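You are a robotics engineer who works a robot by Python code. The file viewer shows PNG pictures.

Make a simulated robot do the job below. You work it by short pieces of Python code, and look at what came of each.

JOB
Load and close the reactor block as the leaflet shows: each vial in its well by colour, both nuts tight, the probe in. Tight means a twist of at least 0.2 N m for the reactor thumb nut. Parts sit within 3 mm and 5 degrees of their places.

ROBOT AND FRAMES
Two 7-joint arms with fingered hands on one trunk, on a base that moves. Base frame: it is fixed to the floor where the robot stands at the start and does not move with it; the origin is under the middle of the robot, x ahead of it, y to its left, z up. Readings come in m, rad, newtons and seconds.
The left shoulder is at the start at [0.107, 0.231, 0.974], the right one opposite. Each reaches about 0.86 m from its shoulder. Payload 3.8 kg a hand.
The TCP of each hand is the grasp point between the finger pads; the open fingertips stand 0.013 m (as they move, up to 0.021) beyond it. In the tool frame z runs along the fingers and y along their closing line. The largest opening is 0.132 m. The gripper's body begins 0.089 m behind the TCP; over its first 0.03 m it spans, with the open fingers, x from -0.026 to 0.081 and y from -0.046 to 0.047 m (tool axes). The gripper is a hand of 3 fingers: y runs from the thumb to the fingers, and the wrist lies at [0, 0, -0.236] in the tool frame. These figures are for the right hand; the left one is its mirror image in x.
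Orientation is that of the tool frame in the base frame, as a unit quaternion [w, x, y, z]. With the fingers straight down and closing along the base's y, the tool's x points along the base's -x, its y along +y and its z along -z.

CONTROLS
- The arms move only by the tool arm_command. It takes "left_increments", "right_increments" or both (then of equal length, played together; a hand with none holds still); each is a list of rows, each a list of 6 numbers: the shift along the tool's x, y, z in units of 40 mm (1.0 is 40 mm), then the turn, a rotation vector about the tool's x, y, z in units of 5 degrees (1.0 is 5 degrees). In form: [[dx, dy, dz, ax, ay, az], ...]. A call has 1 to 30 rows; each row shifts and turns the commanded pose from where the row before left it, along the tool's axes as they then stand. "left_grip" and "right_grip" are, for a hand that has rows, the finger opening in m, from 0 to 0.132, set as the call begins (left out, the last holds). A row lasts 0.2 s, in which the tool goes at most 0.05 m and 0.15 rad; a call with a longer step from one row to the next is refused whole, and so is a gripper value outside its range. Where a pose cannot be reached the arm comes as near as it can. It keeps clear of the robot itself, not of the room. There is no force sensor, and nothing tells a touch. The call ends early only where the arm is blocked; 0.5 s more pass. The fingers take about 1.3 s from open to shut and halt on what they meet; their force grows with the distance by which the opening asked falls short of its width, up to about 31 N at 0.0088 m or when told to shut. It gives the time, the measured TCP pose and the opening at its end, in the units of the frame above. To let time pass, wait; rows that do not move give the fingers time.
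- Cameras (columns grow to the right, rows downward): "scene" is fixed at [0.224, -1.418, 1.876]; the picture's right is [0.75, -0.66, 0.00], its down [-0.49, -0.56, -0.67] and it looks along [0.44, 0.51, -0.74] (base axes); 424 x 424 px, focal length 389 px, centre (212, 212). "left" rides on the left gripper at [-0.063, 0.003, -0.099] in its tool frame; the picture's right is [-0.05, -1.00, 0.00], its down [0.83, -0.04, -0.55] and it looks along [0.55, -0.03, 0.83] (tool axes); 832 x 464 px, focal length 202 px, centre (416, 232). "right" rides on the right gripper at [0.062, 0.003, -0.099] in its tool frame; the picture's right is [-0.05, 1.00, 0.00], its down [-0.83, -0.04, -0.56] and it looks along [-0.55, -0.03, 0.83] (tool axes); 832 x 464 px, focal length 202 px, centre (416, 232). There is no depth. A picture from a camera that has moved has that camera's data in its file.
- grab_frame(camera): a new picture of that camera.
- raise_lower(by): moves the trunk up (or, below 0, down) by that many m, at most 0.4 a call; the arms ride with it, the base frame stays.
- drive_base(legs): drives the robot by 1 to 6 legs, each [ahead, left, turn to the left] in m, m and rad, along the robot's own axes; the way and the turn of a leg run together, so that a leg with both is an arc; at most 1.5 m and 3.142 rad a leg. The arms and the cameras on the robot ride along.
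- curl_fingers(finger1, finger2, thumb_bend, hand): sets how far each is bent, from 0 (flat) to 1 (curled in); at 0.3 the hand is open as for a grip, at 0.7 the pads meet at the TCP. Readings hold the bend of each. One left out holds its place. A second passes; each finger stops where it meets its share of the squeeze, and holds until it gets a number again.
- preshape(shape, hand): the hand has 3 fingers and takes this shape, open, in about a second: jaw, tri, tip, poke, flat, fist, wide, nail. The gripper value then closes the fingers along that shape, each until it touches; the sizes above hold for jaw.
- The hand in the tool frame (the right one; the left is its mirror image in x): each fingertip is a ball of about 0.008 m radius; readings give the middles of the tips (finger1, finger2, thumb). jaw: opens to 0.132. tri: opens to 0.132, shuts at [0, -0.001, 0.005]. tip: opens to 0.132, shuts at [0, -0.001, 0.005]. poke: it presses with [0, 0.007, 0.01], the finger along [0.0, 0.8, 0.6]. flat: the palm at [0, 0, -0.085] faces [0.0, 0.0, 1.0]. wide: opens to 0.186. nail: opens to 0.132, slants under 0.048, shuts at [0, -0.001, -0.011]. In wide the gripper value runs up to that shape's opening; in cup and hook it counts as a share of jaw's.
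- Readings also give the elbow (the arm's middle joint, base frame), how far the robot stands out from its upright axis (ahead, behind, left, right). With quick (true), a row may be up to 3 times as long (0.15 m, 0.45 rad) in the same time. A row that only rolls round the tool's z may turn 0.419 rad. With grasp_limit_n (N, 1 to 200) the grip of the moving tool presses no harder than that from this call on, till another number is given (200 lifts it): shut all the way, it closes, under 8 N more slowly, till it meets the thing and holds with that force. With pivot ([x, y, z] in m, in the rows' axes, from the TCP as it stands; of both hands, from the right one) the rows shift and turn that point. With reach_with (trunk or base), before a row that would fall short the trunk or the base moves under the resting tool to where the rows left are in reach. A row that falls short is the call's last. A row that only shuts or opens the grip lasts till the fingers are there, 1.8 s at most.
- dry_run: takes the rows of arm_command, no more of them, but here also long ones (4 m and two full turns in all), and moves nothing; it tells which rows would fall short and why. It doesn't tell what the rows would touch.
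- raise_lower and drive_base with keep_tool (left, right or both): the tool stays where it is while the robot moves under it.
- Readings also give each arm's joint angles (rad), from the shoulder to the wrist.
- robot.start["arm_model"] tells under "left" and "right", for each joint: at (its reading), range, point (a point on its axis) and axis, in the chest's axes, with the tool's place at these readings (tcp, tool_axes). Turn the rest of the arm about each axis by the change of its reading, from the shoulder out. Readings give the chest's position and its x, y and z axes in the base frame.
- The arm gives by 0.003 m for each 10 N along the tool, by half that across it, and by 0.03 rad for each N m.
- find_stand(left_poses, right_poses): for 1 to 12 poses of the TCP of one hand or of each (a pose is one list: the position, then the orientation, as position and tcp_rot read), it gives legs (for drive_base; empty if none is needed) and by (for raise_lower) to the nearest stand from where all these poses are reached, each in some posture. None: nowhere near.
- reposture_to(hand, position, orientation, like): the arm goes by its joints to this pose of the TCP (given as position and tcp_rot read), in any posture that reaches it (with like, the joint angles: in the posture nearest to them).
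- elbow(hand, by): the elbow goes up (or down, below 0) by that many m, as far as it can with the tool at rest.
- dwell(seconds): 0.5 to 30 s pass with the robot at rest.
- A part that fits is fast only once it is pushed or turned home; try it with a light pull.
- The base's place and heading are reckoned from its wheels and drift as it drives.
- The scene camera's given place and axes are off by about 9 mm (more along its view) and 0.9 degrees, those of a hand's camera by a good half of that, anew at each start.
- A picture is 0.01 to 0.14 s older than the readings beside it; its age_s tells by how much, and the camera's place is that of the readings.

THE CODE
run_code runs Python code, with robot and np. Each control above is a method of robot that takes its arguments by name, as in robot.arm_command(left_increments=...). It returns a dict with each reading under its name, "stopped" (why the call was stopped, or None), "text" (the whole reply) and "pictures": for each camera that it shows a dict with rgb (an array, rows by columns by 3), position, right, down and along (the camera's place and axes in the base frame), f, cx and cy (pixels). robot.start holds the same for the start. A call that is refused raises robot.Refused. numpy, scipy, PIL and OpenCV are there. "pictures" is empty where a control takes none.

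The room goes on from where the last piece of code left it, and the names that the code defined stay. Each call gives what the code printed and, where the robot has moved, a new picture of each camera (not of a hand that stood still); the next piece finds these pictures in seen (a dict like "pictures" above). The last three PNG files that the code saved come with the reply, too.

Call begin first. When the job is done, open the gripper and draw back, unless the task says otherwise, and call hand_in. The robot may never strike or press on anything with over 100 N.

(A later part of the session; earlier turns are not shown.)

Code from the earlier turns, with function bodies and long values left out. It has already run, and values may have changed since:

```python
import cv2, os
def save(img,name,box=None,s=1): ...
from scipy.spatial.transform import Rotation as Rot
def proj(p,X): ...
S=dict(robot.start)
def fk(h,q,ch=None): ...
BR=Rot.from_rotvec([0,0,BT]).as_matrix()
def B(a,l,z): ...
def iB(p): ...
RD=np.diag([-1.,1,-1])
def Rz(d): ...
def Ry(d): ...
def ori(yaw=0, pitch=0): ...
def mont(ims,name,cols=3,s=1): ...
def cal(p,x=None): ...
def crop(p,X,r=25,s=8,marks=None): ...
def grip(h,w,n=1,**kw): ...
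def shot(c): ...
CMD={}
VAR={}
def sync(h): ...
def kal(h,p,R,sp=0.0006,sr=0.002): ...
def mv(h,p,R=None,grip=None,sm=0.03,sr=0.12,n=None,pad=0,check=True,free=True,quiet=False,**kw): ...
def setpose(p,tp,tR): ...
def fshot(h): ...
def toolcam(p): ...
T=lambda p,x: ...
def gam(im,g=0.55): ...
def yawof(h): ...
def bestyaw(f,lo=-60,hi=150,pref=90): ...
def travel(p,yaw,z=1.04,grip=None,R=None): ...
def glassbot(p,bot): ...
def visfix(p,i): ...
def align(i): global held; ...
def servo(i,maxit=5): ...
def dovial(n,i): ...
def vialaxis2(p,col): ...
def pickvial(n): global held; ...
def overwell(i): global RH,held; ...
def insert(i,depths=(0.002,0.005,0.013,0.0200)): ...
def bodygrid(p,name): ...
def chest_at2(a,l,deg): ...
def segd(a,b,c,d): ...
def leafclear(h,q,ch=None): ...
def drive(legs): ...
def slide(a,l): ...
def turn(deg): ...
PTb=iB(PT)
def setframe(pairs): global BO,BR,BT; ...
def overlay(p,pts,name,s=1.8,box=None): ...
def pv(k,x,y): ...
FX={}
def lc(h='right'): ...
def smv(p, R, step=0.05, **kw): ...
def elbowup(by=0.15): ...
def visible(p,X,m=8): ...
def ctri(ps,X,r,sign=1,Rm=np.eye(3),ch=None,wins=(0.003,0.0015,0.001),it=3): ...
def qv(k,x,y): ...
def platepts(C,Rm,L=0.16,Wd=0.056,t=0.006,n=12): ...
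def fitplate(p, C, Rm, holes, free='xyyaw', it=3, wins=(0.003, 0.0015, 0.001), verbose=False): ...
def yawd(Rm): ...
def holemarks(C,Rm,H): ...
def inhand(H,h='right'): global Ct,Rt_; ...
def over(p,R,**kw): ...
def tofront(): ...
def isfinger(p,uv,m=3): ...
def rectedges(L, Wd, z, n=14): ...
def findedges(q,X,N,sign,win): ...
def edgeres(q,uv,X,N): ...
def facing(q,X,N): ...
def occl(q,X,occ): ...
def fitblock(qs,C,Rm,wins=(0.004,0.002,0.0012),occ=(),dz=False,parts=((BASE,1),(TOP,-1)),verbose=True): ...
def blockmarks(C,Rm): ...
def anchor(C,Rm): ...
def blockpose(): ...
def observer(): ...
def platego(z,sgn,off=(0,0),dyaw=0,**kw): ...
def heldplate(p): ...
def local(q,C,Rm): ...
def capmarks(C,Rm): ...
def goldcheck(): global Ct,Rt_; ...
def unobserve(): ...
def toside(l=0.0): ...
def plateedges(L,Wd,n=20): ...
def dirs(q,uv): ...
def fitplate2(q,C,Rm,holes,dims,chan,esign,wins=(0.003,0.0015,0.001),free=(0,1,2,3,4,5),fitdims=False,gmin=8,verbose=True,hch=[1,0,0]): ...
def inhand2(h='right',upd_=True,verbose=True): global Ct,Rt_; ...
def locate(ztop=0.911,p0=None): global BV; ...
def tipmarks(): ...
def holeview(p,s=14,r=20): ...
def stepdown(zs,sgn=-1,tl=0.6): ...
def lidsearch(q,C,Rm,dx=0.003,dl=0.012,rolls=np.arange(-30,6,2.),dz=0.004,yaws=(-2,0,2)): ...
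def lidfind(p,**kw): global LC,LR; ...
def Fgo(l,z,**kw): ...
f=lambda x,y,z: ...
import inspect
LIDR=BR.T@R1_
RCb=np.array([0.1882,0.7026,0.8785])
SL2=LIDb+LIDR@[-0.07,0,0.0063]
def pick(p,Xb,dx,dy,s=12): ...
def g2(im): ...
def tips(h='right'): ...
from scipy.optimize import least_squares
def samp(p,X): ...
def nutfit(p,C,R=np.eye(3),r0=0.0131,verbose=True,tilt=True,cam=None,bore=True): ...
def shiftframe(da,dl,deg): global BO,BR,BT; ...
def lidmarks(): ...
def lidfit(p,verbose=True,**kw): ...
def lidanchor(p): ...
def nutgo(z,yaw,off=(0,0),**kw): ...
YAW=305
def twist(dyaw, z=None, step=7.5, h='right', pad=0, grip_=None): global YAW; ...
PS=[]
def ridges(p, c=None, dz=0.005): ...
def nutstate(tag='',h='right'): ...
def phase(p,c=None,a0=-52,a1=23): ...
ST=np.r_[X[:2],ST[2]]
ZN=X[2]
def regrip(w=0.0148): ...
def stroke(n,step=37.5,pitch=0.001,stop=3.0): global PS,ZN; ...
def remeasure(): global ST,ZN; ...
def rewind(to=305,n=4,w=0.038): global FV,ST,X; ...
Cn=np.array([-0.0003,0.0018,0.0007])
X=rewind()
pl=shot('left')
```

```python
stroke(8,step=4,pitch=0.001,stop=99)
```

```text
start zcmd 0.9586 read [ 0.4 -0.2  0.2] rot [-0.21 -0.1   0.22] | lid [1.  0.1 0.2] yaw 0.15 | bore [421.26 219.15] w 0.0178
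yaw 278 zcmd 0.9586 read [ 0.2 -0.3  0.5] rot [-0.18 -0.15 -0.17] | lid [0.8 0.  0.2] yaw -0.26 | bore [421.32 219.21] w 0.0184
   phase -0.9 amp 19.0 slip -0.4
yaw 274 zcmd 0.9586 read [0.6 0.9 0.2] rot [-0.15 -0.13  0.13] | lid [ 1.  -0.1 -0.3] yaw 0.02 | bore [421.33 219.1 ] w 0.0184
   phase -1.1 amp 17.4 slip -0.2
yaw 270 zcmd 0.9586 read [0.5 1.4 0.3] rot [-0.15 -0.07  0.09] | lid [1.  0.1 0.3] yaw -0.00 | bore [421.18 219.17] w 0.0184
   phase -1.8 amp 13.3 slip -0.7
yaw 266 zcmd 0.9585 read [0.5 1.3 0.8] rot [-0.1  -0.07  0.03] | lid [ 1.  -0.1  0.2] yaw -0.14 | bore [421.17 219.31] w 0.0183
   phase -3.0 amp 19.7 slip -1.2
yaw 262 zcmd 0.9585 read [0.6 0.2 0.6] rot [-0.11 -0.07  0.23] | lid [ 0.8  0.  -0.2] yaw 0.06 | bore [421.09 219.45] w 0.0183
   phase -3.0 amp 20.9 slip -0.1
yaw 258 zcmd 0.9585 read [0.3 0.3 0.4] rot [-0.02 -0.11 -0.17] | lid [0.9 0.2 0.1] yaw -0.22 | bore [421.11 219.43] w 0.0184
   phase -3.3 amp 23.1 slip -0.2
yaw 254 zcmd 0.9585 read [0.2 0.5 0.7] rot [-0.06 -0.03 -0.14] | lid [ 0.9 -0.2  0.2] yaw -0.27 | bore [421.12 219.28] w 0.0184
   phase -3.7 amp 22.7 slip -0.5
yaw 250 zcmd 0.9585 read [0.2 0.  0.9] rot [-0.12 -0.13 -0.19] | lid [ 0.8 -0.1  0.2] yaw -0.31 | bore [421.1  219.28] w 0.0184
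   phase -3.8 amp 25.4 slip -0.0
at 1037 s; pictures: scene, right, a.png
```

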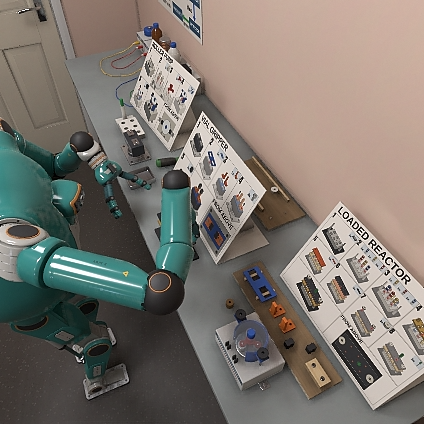

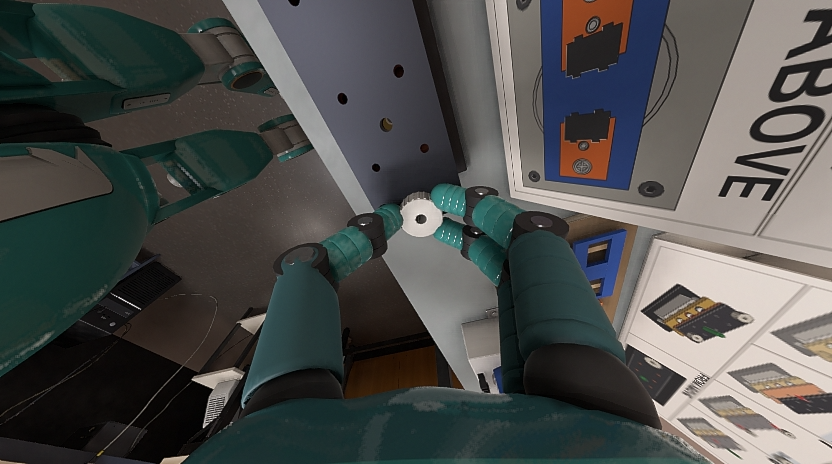

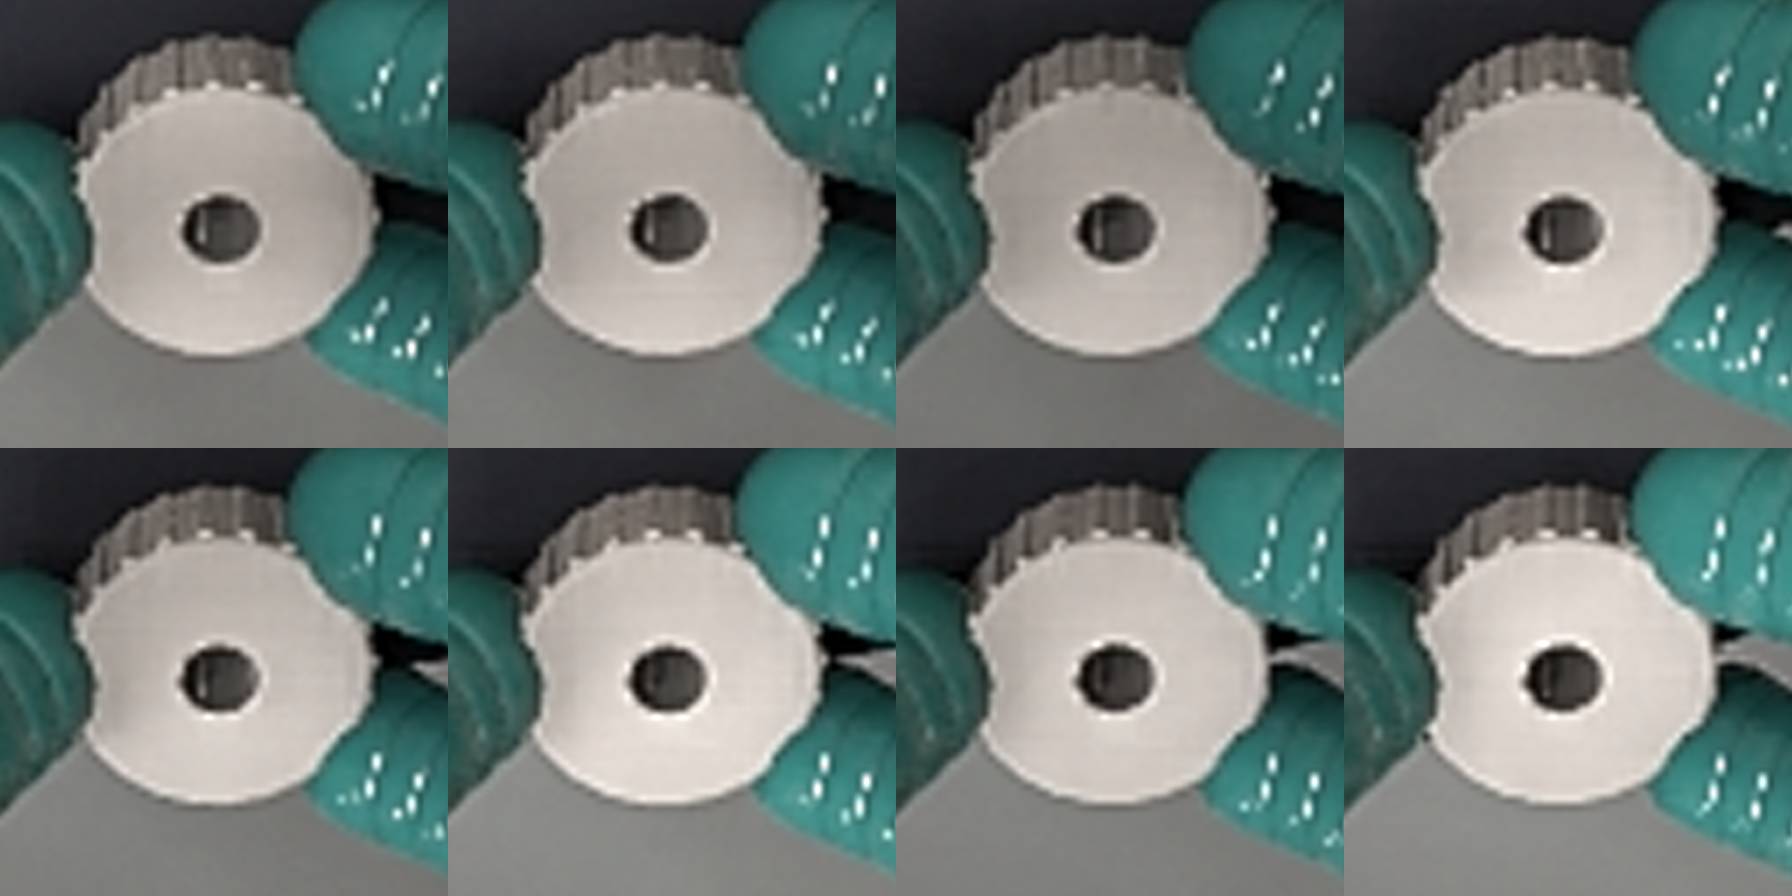

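```python
stroke(16,step=10,pitch=0.001,stop=2.8)
```

```text
start zcmd 0.9585 read [0.2 0.  0.9] rot [-0.12 -0.13 -0.19] | lid [ 0.9 -0.1  0.2] yaw -0.32 | bore [421.12 219.25] w 0.0184
yaw 240 zcmd 0.9585 read [ 0.1 -0.1  1.3] rot [-0.01 -0.14  0.21] | lid [ 0.6 -0.1 -0.2] yaw 0.07 | bore [421.16 219.38] w 0.0184
   phase -5.1 amp 30.5 slip -1.3
yaw 230 zcmd 0.9584 read [0.7 0.6 0.2] rot [ 0.09 -0.05 -0.14] | lid [ 0.7  0.2 -0.1] yaw -0.27 | bore [421.29 219.88] w 0.0183
   phase -7.2 amp 22.5 slip -2.1
yaw 220 zcmd 0.9584 read [0.4 0.3 0.8] rot [ 0.   -0.13  0.17] | lid [0.7 0.2 0. ] yaw 0.04 | bore [421.35 219.99] w 0.0183
   phase 6.7 amp 23.4 slip -1.2
yaw 210 zcmd 0.9584 read [ 0.9 -0.1  0.7] rot [ 0.02 -0.18 -0.11] | lid [0.6 0.4 0.2] yaw -0.17 | bore [421.63 219.93] w 0.0186
   phase 5.5 amp 22.4 slip -1.1
yaw 200 zcmd 0.9584 read [0.6 0.1 0.3] rot [ 0.02 -0.13  0.1 ] | lid [0.6 0.4 0.2] yaw 0.07 | bore [421.72 220.11] w 0.0182
   phase 3.4 amp 12.5 slip -2.1
yaw 190 zcmd 0.9583 read [ 0.1 -0.1  0.1] rot [-0.08 -0.07 -0.16] | lid [0.6 0.4 0.2] yaw -0.23 | bore [421.82 220.14] w 0.0182
   phase 1.9 amp 16.0 slip -1.6
yaw 180 zcmd 0.9583 read [0.4 0.4 0.5] rot [-0.08 -0.08  0.09] | lid [0.7 0.5 0.1] yaw -0.09 | bore [421.92 220.18] w 0.0182
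   phase 0.5 amp 25.3 slip -1.4
yaw 170 zcmd 0.9583 read [ 1.  -0.4  0.6] rot [-0.08 -0.2  -0.44] | lid [0.7 0.4 0. ] yaw -0.40 | bore [421.82 220.27] w 0.0186
   phase -0.8 amp 24.6 slip -1.3
yaw 160 zcmd 0.9583 read [ 1.1 -0.6  0.9] rot [-0.05 -0.19 -0.19] | lid [0.7 0.4 0.3] yaw -0.20 | bore [422.18 220.27] w 0.0186
   phase -2.0 amp 21.4 slip -1.2
yaw 150 zcmd 0.9582 read [ 1.5 -0.7  1.2] rot [-0.01 -0.02  0.15] | lid [ 2.9  0.6 -0.4] yaw -1.67 | bore [422.63 222.49] w 0.0178
   phase 4.3 amp 23.1 slip 6.3
at 1045 s; pictures: scene, right, a.png
```

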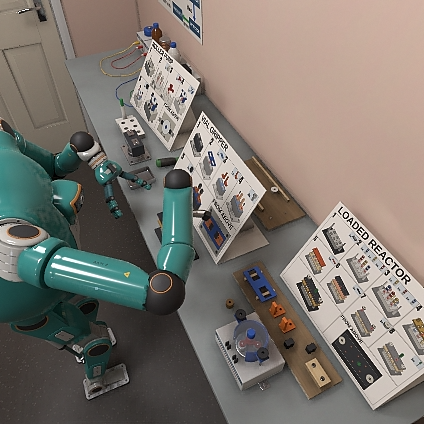

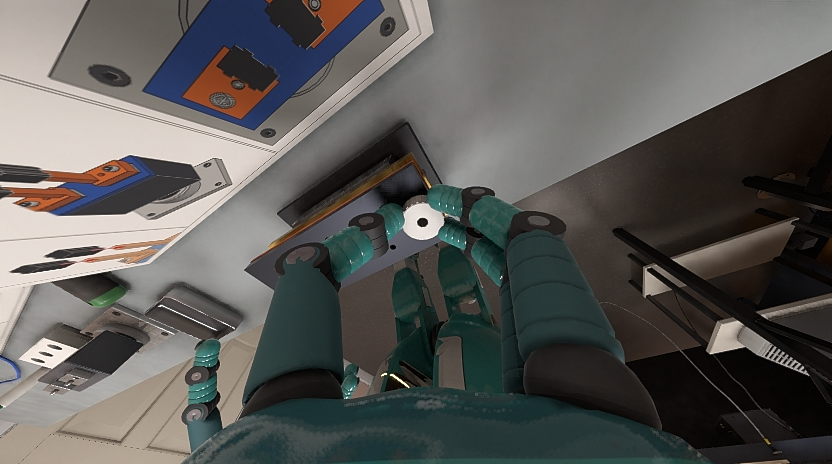

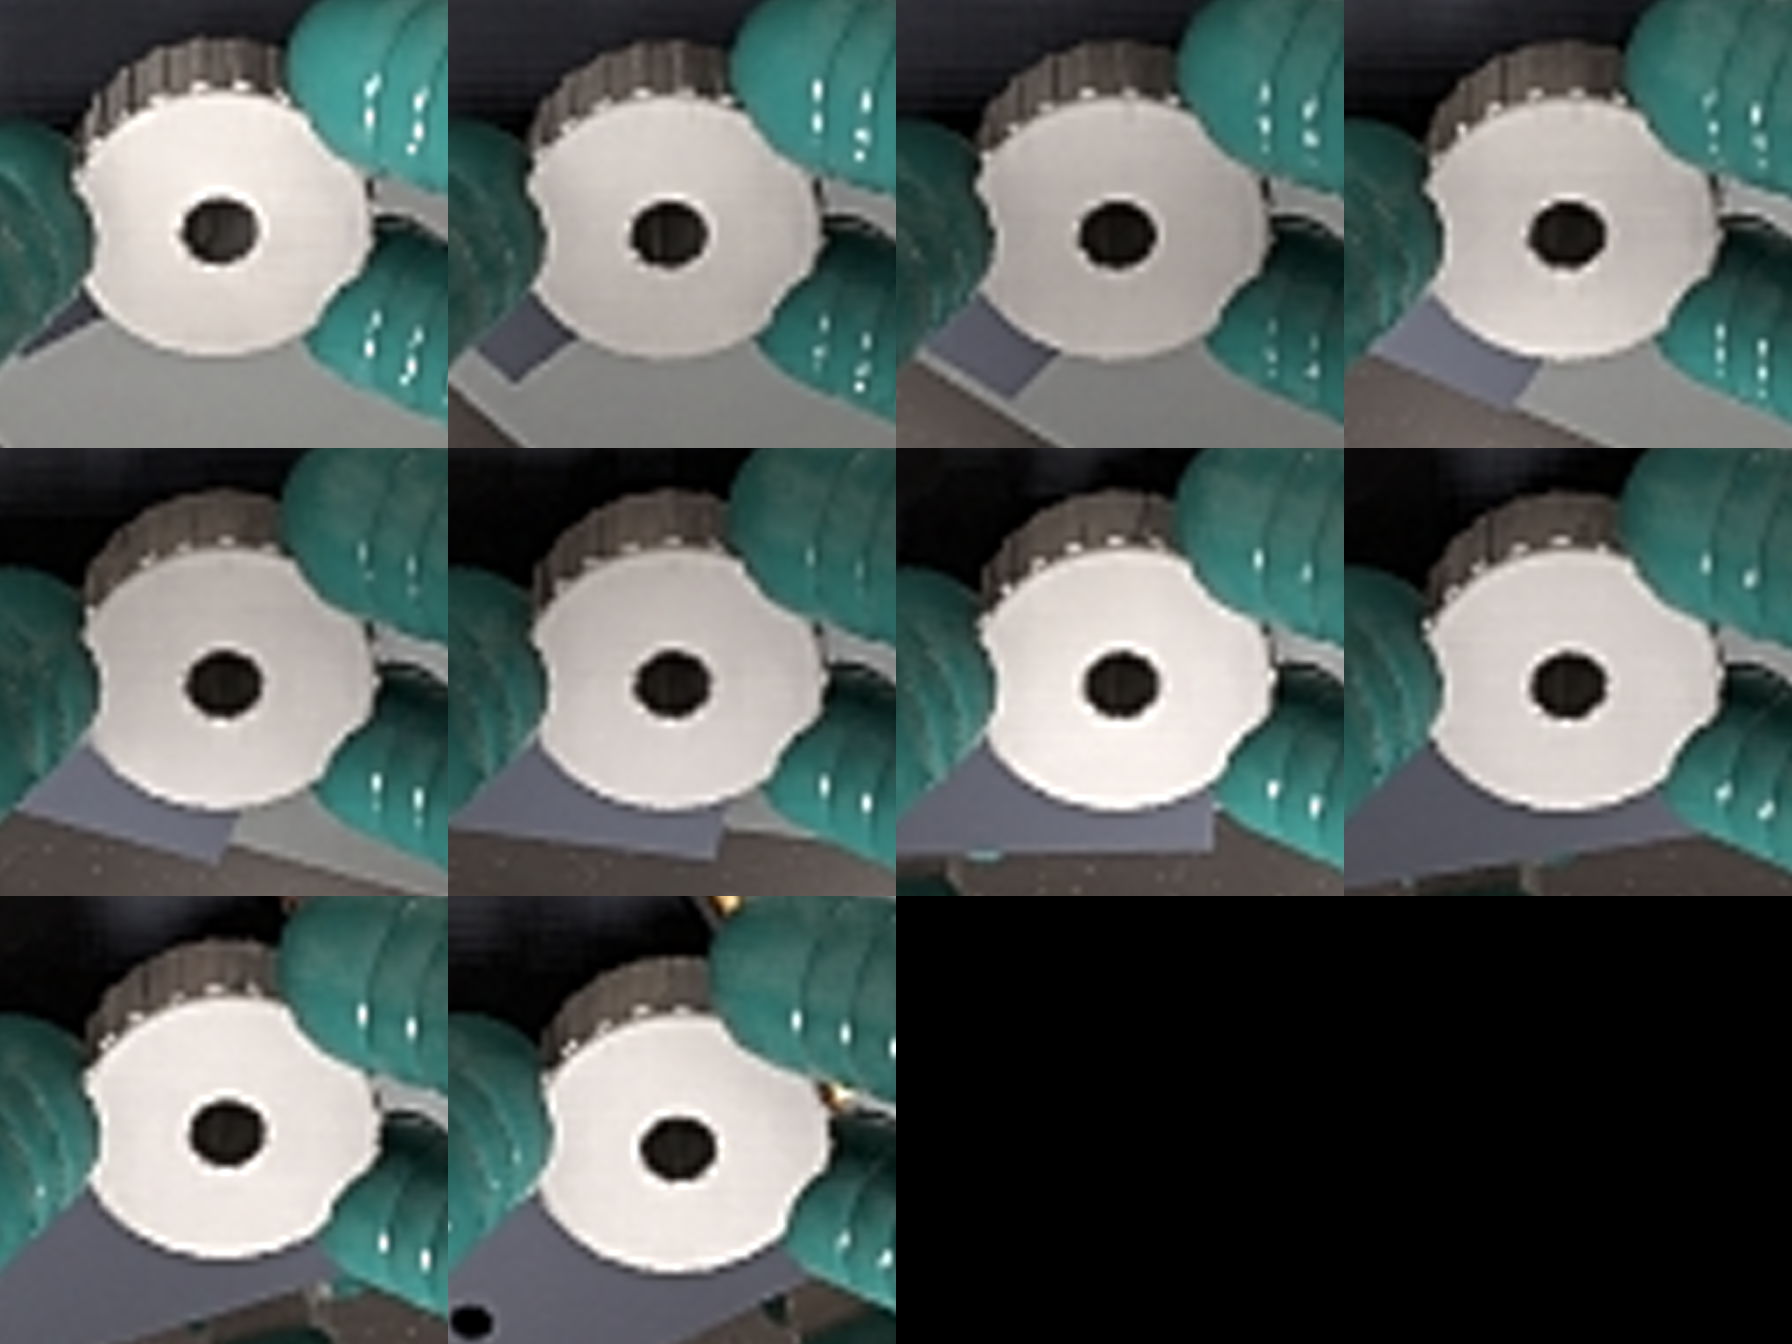

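```python
def relrot(pa,pb,show=False):
    # rotation (tool frame) and shift of the hand between two pictures, from background features
    ga,gb=[cv2.cvtColor(p['rgb'].astype(np.uint8),cv2.COLOR_RGB2GRAY) for p in(pa,pb)]
    m=np.full(ga.shape,255,np.uint8);m[175:,215:670]=0;m[385:]=0
    f=cv2.goodFeaturesToTrack(ga,400,0.01,6,mask=m);f2,st,er=cv2.calcOpticalFlowPyrLK(ga,gb,f,None,winSize=(15,15),maxLevel=2)
    ok=st[:,0]==1;f,f2=f[ok,0]+0.5,f2[ok,0]+0.5
    ta=toolcam(pa);qa=cal(pa);Dw=dirs(qa,f);o=qa['position']
    # rough depth: bench plane or leaflet, else floor
    t=np.where(Dw[:,2]<-0.05,(0.86-o[2])/np.minimum(Dw[:,2],-0.05),1.0);Xb=np.array([iB(x) for x in o+Dw*t[:,None]])
    t=np.where(Xb[:,0]<0,t*(o[2]/(o[2]-0.86)),t)
    nl=BR@np.array([0.267,0,-0.16]);tl=((B(0.15,0,0.86)-o)@nl)/(Dw@nl);Xl=np.array([iB(x) for x in o+Dw*tl[:,None]])
    onl=(tl>0)&(Xl[:,2]>0.86)&(Xl[:,2]<1.13)&(Xl[:,1]>-0.13)&(Xl[:,1]<0.25);t=np.where(onl,tl,t)
    Xt=ta['position']+dirs(ta,f)*t[:,None]
    def res(x): return (proj(ta,(Xt-x[3:])@Rot.from_rotvec(x[:3]).as_matrix())-f2).ravel()
    s=least_squares(res,np.zeros(6),loss='cauchy',f_scale=0.15,x_scale=[1e-3]*3+[1e-4]*3)
    print('  hand turned deg',np.round(np.degrees(s.x[:3]),3),'shift mm',np.round(s.x[3:]*1000,2),'n',len(f),'res %.2f'%np.median(np.abs(s.fun)),'-> twist %.2f Nm'%(s.x[2]/0.03))
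    return s.x
pa=shot('right');ja=S['right_joint angles']
grip('right',0.038,n=3);pb=shot('right')
relrot(PS[-1],pa);relrot(pa,pb);print(ja,S['right_joint angles']);nutstate('open')
```

```text
hand turned deg [-0.     0.    -0.002] shift mm [ 0.01 -0.01  0.04] n 340 res 0.06 -> twist -0.00 Nm
  hand turned deg [-0.044 -0.1    0.058] shift mm [-2.16 -0.42  0.21] n 333 res 0.14 -> twist 0.03 Nm
[1.293, 1.108, -0.99, 1.988, -1.6, 1.662, 0.093] [1.293, 1.107, -0.99, 1.991, -1.6, 1.662, 0.096]
open zcmd 0.9582 read [0.9 0.5 0.6] rot [-0.13 -0.14  0.19] | lid [0.7 1.  0.3] yaw 0.31 | bore [423.22 219.52] w 0.0382
at 1047 s; pictures: scene, right
```

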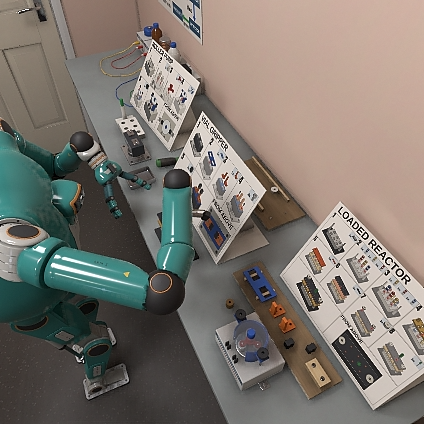

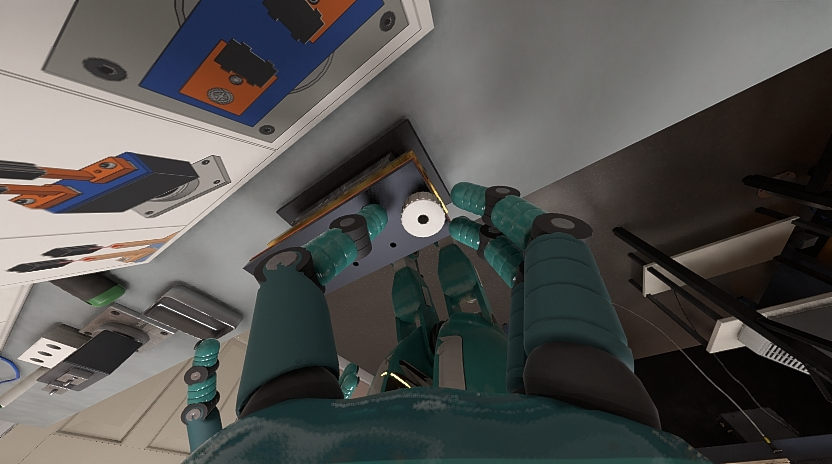

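```python
X=rewind(to=290,n=4);remeasure()
mv('right',B(0.075,-0.02,0.99),ori(270),sm=0.01);YAW=270
mv('right',B(0.075,-0.03,1.0),ori(180));mv('right',B(0.075,-0.01,0.99),ori(90));YAW=90
pr=fshot('right');C,Rm=lidfit(pr);print('  lid',iB(C),np.degrees(Rot.from_matrix((BR@LIDR).T@Rm).as_rotvec()))
pl=shot('left');save(g2(crop(pl,B(0.076,0,0.93),70,8,[])),'b.png')
```

```text
track [1.4 0.8 0.5]
free nut [ 0.074  -0.0787  0.9579] above lid 13.1 0.003325315224372573 [0.0004 0.0003 0.0003 0.0003] lid z [0.9451 0.9453 0.9446 0.944 ]
nut [ 0.0738 -0.0785  0.958 ]
  holes 7 edges 97 res 0.00010 
  lid [ 0.0769 -0.0086  0.9453] [-0.2048 -0.0248 -0.159 ]
at 1062 s; pictures: scene, right, b.png
```

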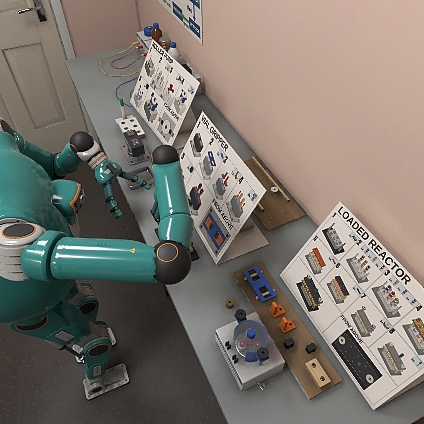

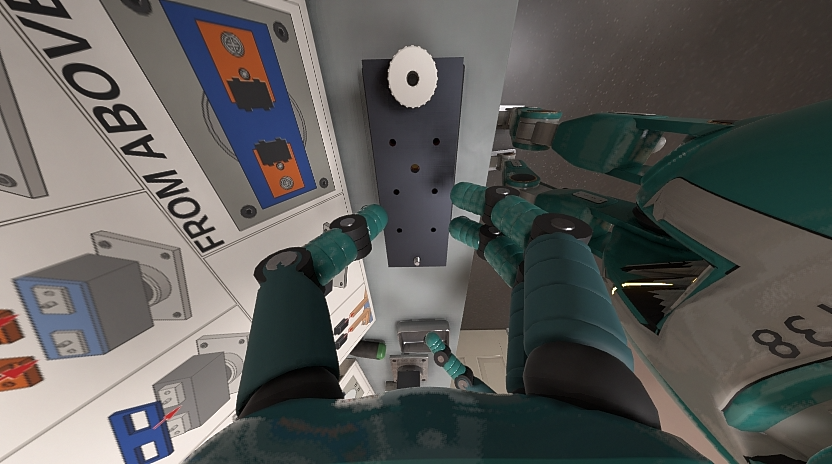

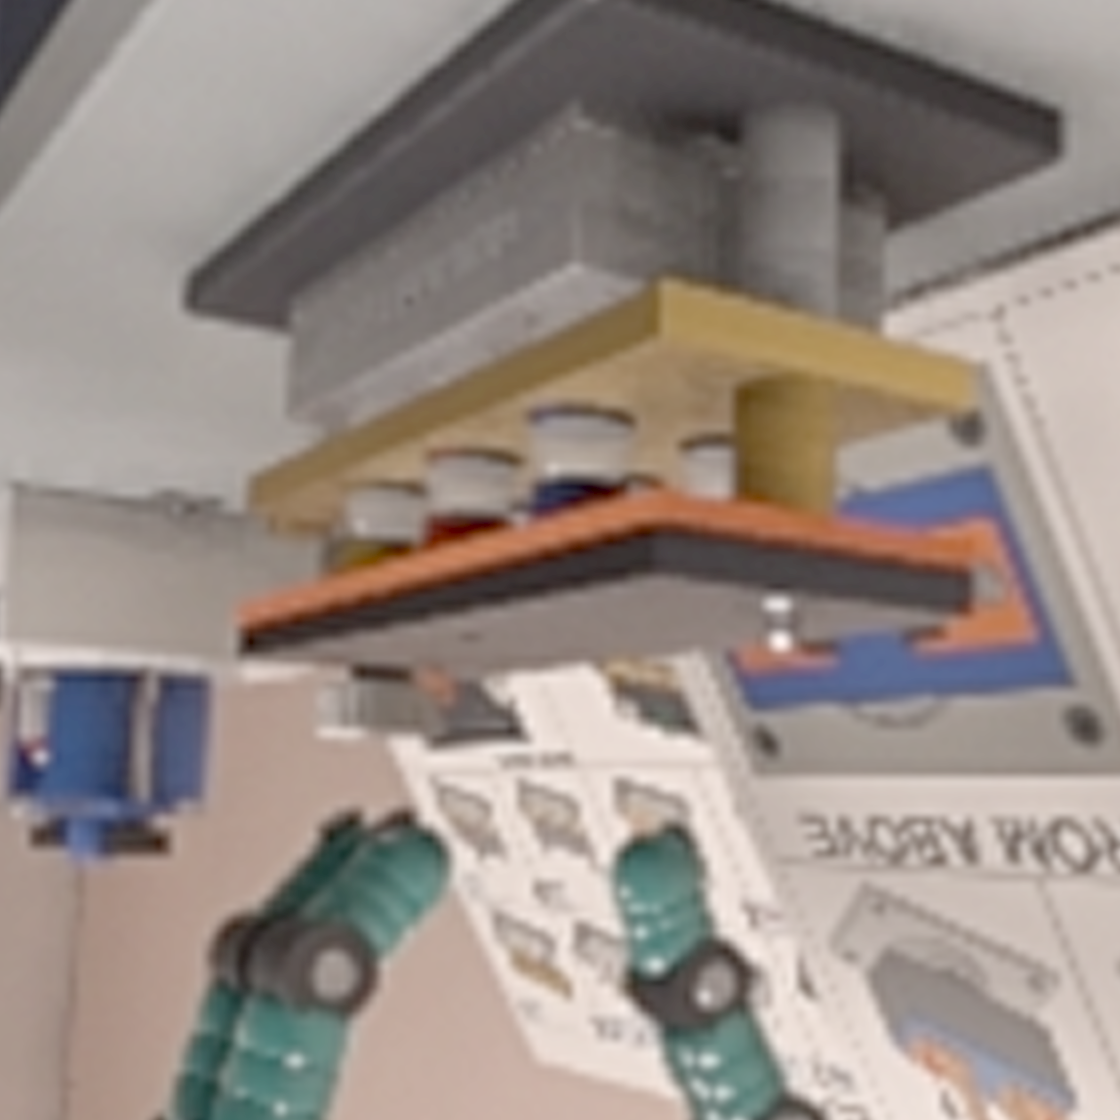

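```python
NRb=iB(np.r_[ST[:2],ZN]).copy()
unobserve()
mv('right',np.r_[CMD['right'][0][:2],1.06]);over(B(0.03,-0.12,1.12),ori(95));over(B(0.01,-0.25,1.19),ori(100))
print('elbows',iB(S['left_elbow']),iB(S['right_elbow']))
slide(-0.34,0.0);turn(70)
shiftframe(0.002,0.009,1.37)
pr=fshot('right')
mont([crop(pr,B(*x),20,12) for x in (SL2,NRb,PTb,RCb)],'a.png',4)
```

```text
[-0.0144  0.4865  1.1521]
[-0.1815  0.6448  1.2777] [1.492, 1.564, -0.721, 2.126, -1.075, 1.897, 0.52]
 at [ 0.0293 -0.1202  1.1201] elbow [-0.1211 -0.367   1.2748] [1.607, 1.374, -0.932, 2.042, -1.192, 1.817, 1.03]
 at [ 0.0099 -0.2496  1.1895] elbow [-0.2027 -0.4055  1.2925] [1.571, 1.672, -0.817, 1.868, -1.121, 1.995, 0.546]
elbows [-0.18    0.6467  1.2778] [-0.2027 -0.4055  1.2925]
base [-0.3406 -0.0002  0.    ] 0.5244483473837016
base [-0.337  -0.0024  0.    ] 70.8836655894488
at 1078 s; pictures: scene, right, left, a.png
```

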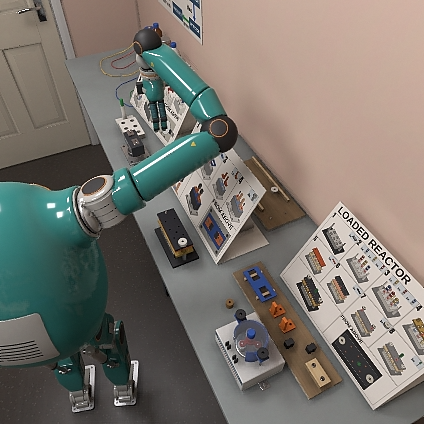

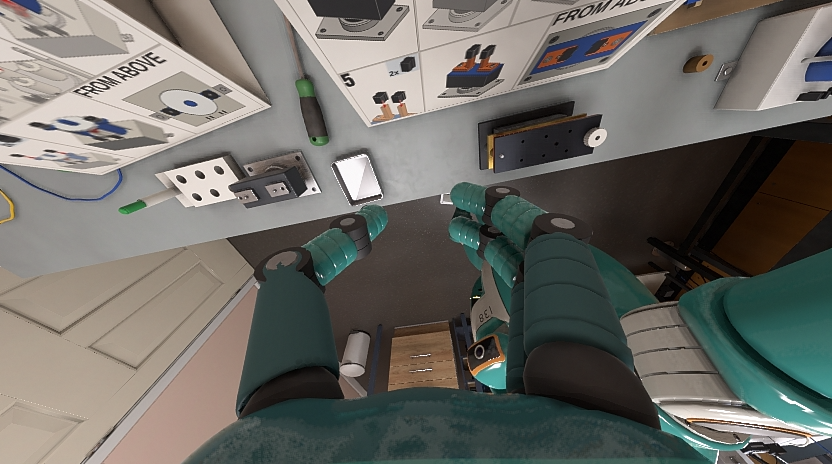

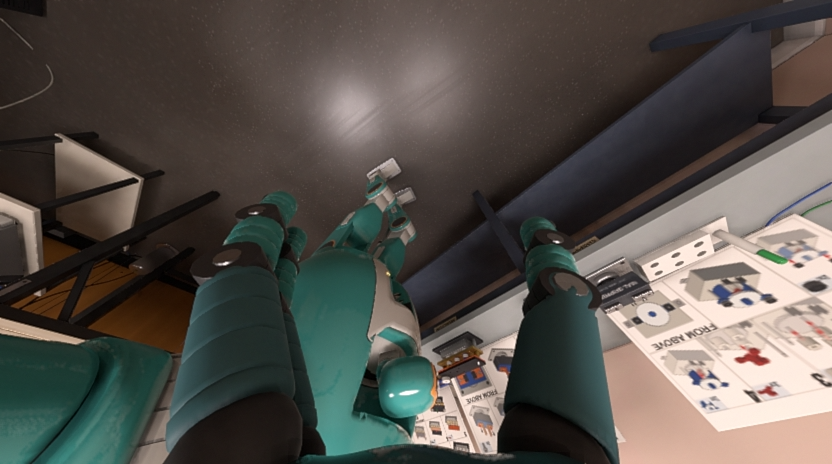

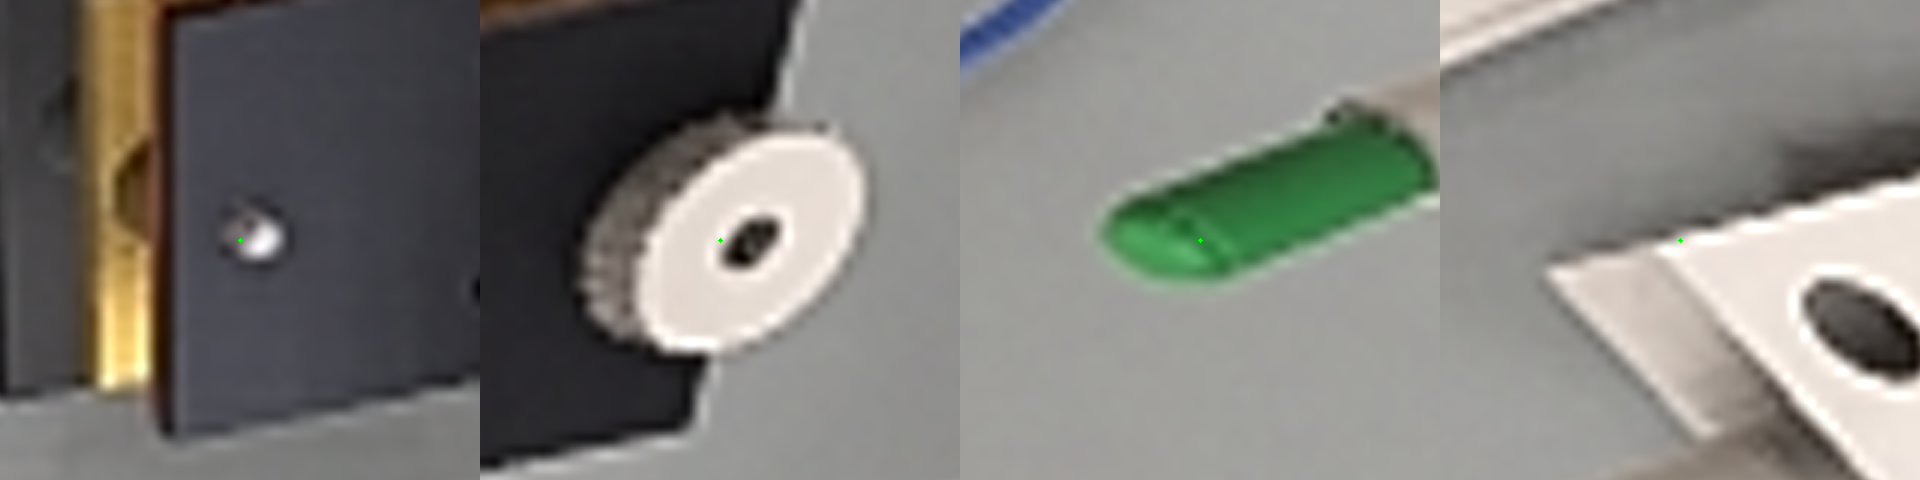

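```python
prs=[pick(pr,SL2,21,-2),pick(pr,NRb,30,2),pick(pr,PTb,-38,3),pick(pr,RCb,-25,8)]
setframe(prs)
slide(-0.26,0.0);print(iB(CMD['right'][0]),lc())
over(B(0.3,0.04,1.18),ori(90))
over(B(0.435,0.035,1.17),ori(5))
smv(B(0.44,0.035,0.99),ori(0));NV=[fshot('right')]
smv(B(0.455,0.035,0.935),ori(10));NV.append(fshot('right'))
smv(B(0.44,0.0,0.94),ori(60));NV.append(fshot('right'))
NF,r,e=ctri(NV,B(*FX['n_far']),0.0033,sign=1,wins=(0.003,0.0012,0.001));print(iB(NF),r,e)
save(crop(NV[1],NF,70,8,[NF]+[B(a,0.03,0.86) for a in(0.53,0.54,0.55)]),'a.png')
```

```text
frame shift [-0.0003  0.0012  0.    ] deg -0.02 res 0.004638110698137354
base [-0.2578  0.0036  0.    ] 69.47239006453415
[0.2136 0.1949 1.1892] 0.12561226469113673
 at [0.2997 0.0399 1.1804] elbow [ 0.2096 -0.2301  1.3244] [1.419, 2.265, -0.965, 1.902, -1.042, 1.831, 1.339]
  mv err [0.0018 0.0018 0.0019] deg 0.5
 at [0.4342 0.0341 1.1712] elbow [ 0.2428 -0.181   1.3209] [1.173, 2.091, -0.902, 1.368, -1.203, 1.829, 2.417]
 at [0.4402 0.0349 0.99  ] leaf 0.127 [1.023, 2.089, -1.302, 1.58, -1.119, 1.244, 2.499]
 at [0.4552 0.035  0.935 ] leaf 0.115 [0.962, 2.004, -1.375, 1.518, -1.11, 1.105, 2.281]
 at [ 0.4403 -0.0003  0.9402] leaf 0.115 [1.019, 2.101, -1.491, 1.614, -1.091, 1.065, 1.377]
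[0.4834 0.0303 0.8883] 0.003197935542963567 [0.0005 0.0006 0.0001]
at 1095 s; pictures: scene, right, left, a.png
```

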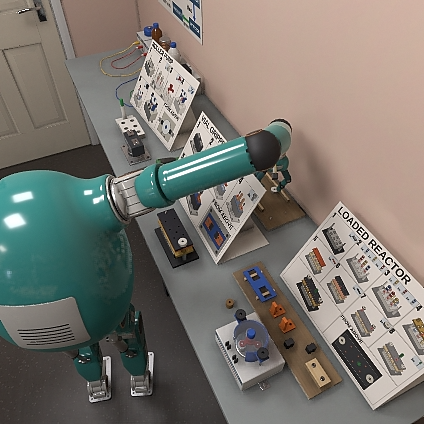

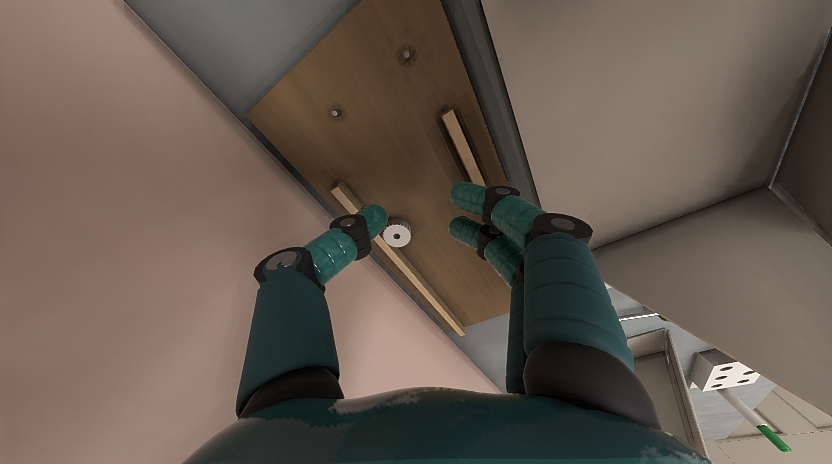

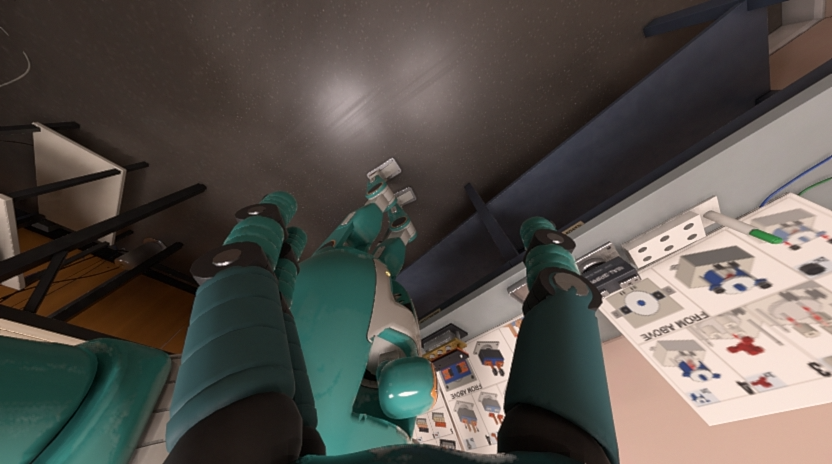

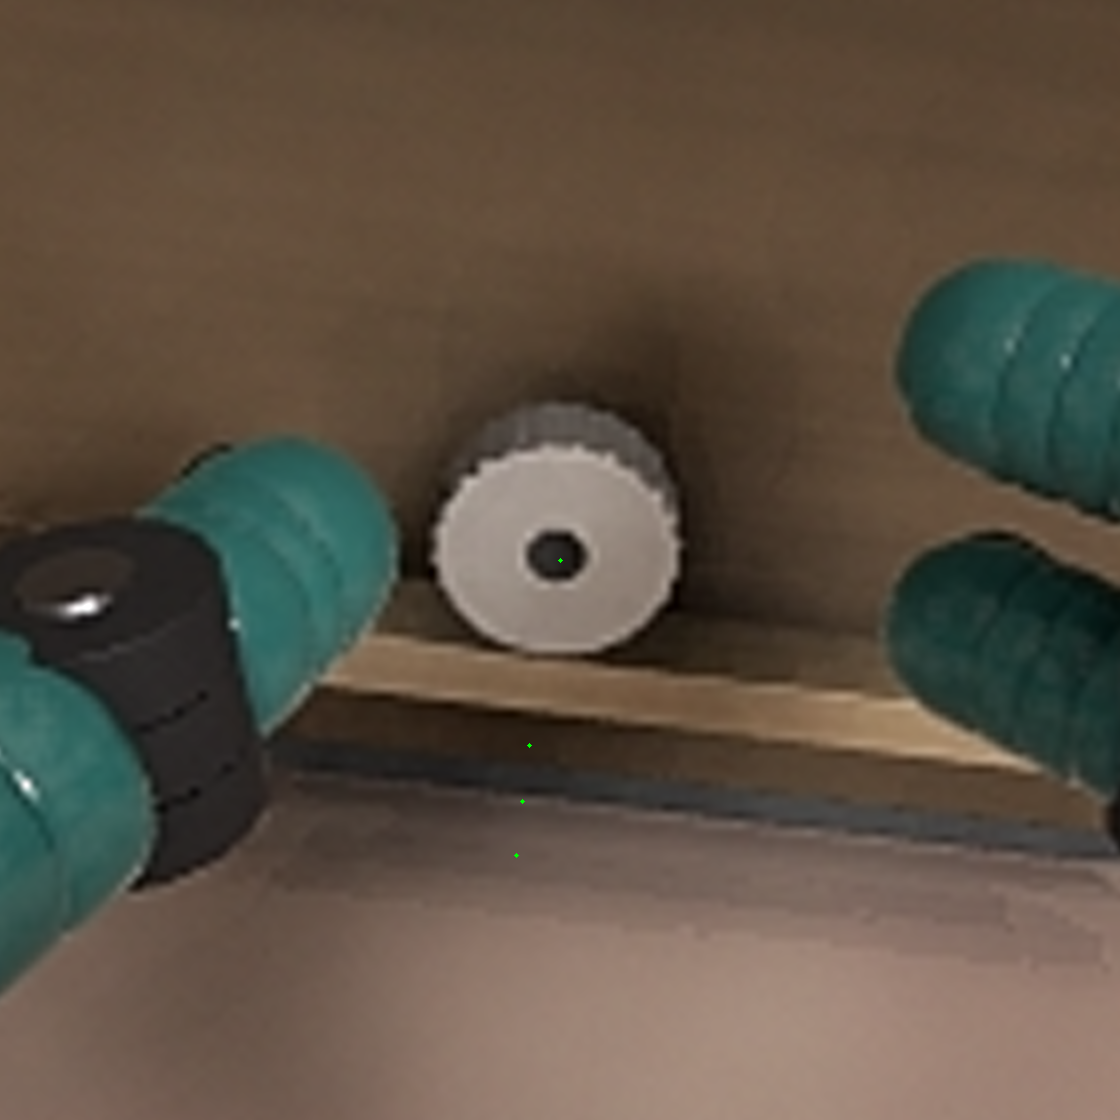

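```python
R=BR@Ry(-4)@Rz(15)@RD;print(BR.T@R[:,2])
cn=np.array([-0.006,0.0,0.002]);tg=NF-R@cn
grip('right',0.034,n=3)
smv(B(0.455,0.03,0.935),ori(15));smv(tg+[0,0,0.02],R,sm=0.01)
p=fshot('right');c,_=nutfit(p,R.T@(NF-CMD['right'][0]),R.T@RD,tilt=False);NF2=p['tp']+p['tR']@c;print(iB(NF2))
tg=np.r_[NF2[:2],(NF[2]+NF2[2])/2]-R@cn
mv('right',tg+[0,0,0.008],R,sm=0.005);mv('right',tg,R,sm=0.003,free=False)
p=shot('right');c,_=nutfit(p,cn,R.T@RD,tilt=False);print(BR.T@(p['tp']-CMD['right'][0]),lc(),iB(fk('right',S['right_joint angles'])[2][5]))
save(crop(p,NF,60,8),'a.png')
```

```text
[ 0.0698 -0.     -0.9976]
 at [0.4553 0.0298 0.9342] leaf 0.116 [0.967, 2.002, -1.391, 1.51, -1.101, 1.112, 2.18]
 at [0.4778 0.0284 0.9105] leaf 0.104 [0.932, 1.962, -1.414, 1.482, -1.161, 1.011, 2.197]
  nut [-5.15  0.81 23.56] normal [0.067 0.018 0.998] bore 0.0033 res 0.00022 72 24
[0.4838 0.0306 0.8874]
  nut [-5.69 -0.52  2.4 ] normal [0.067 0.018 0.998] bore 0.0033 res 0.00022 71 24
[ 0.0004 -0.0003  0.0002] 0.0930642264353119 [0.4613 0.0275 1.1255]
at 1101 s; pictures: scene, right, a.png
```

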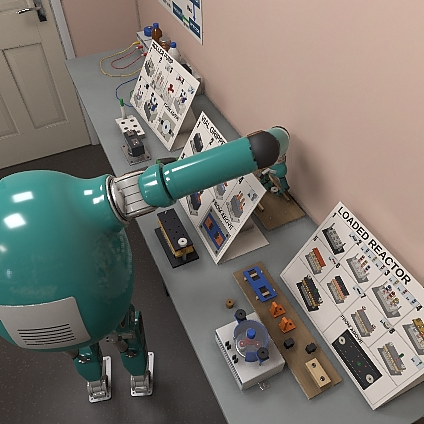

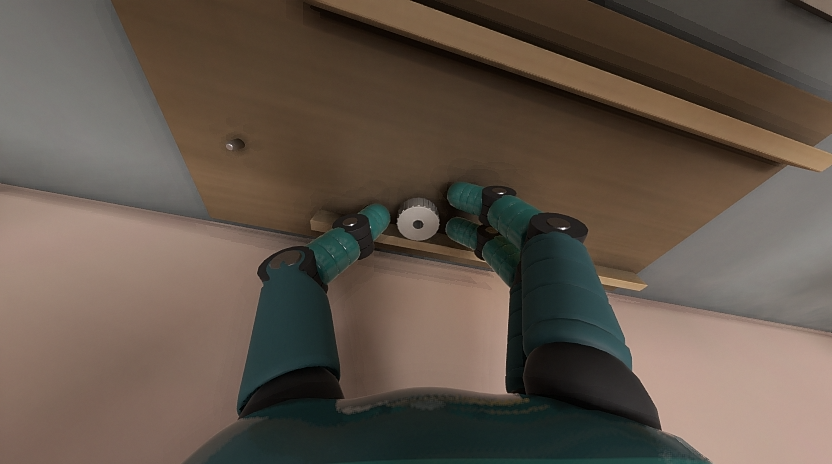

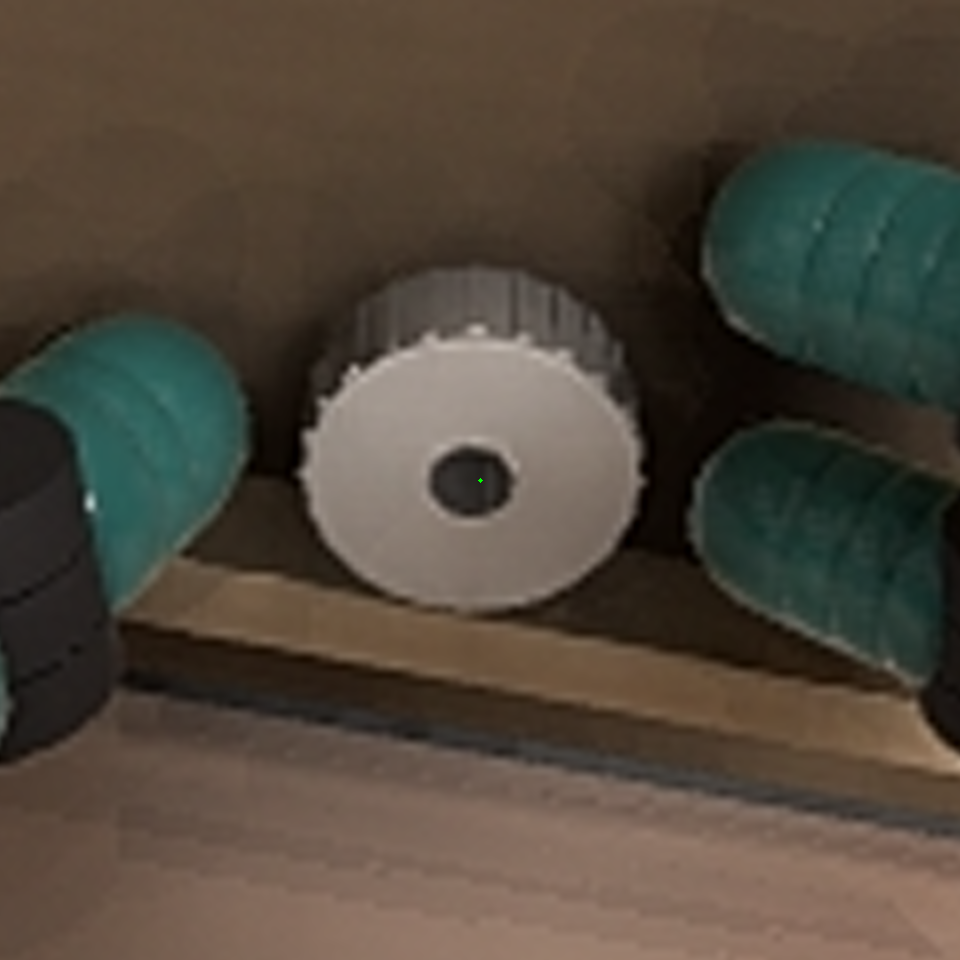

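```python
mv('right',tg-[0,0,0.0008],R,sm=0.003,free=False)
grip('right',0.026,n=1);print(grip('right',0.019,n=2),tips())
p=shot('right');c,_=nutfit(p,cn,R.T@RD,tilt=False)
p0=CMD['right'][0].copy()
mv('right',p0+BR@[-0.008,0,0.0008],R,sm=0.003,free=False)
p=shot('right');c,_=nutfit(p,c,R.T@RD,tilt=False)
if abs(c[0]+0.006)<0.003:
    mv('right',p0+BR@[-0.034,0,0.0008],R,sm=0.004,free=False)
    p=shot('right');c,_=nutfit(p,c,R.T@RD,tilt=False)
save(crop(p,p['tp']+p['tR']@c,60,8),'a.png')
```

```text
0.0194 [[12.2, 11.2, 3.8], [-12.4, 18.7, 4.5], [-1.1, -17.2, 2.8]]
  nut [-6.21  1.85  2.66] normal [0.067 0.018 0.998] bore 0.0033 res 0.00017 32 24
  nut [-2.72  0.66 -2.66] normal [0.067 0.018 0.998] bore 0.0032 res 0.00020 34 24
at 1105 s; pictures: scene, right, a.png
```

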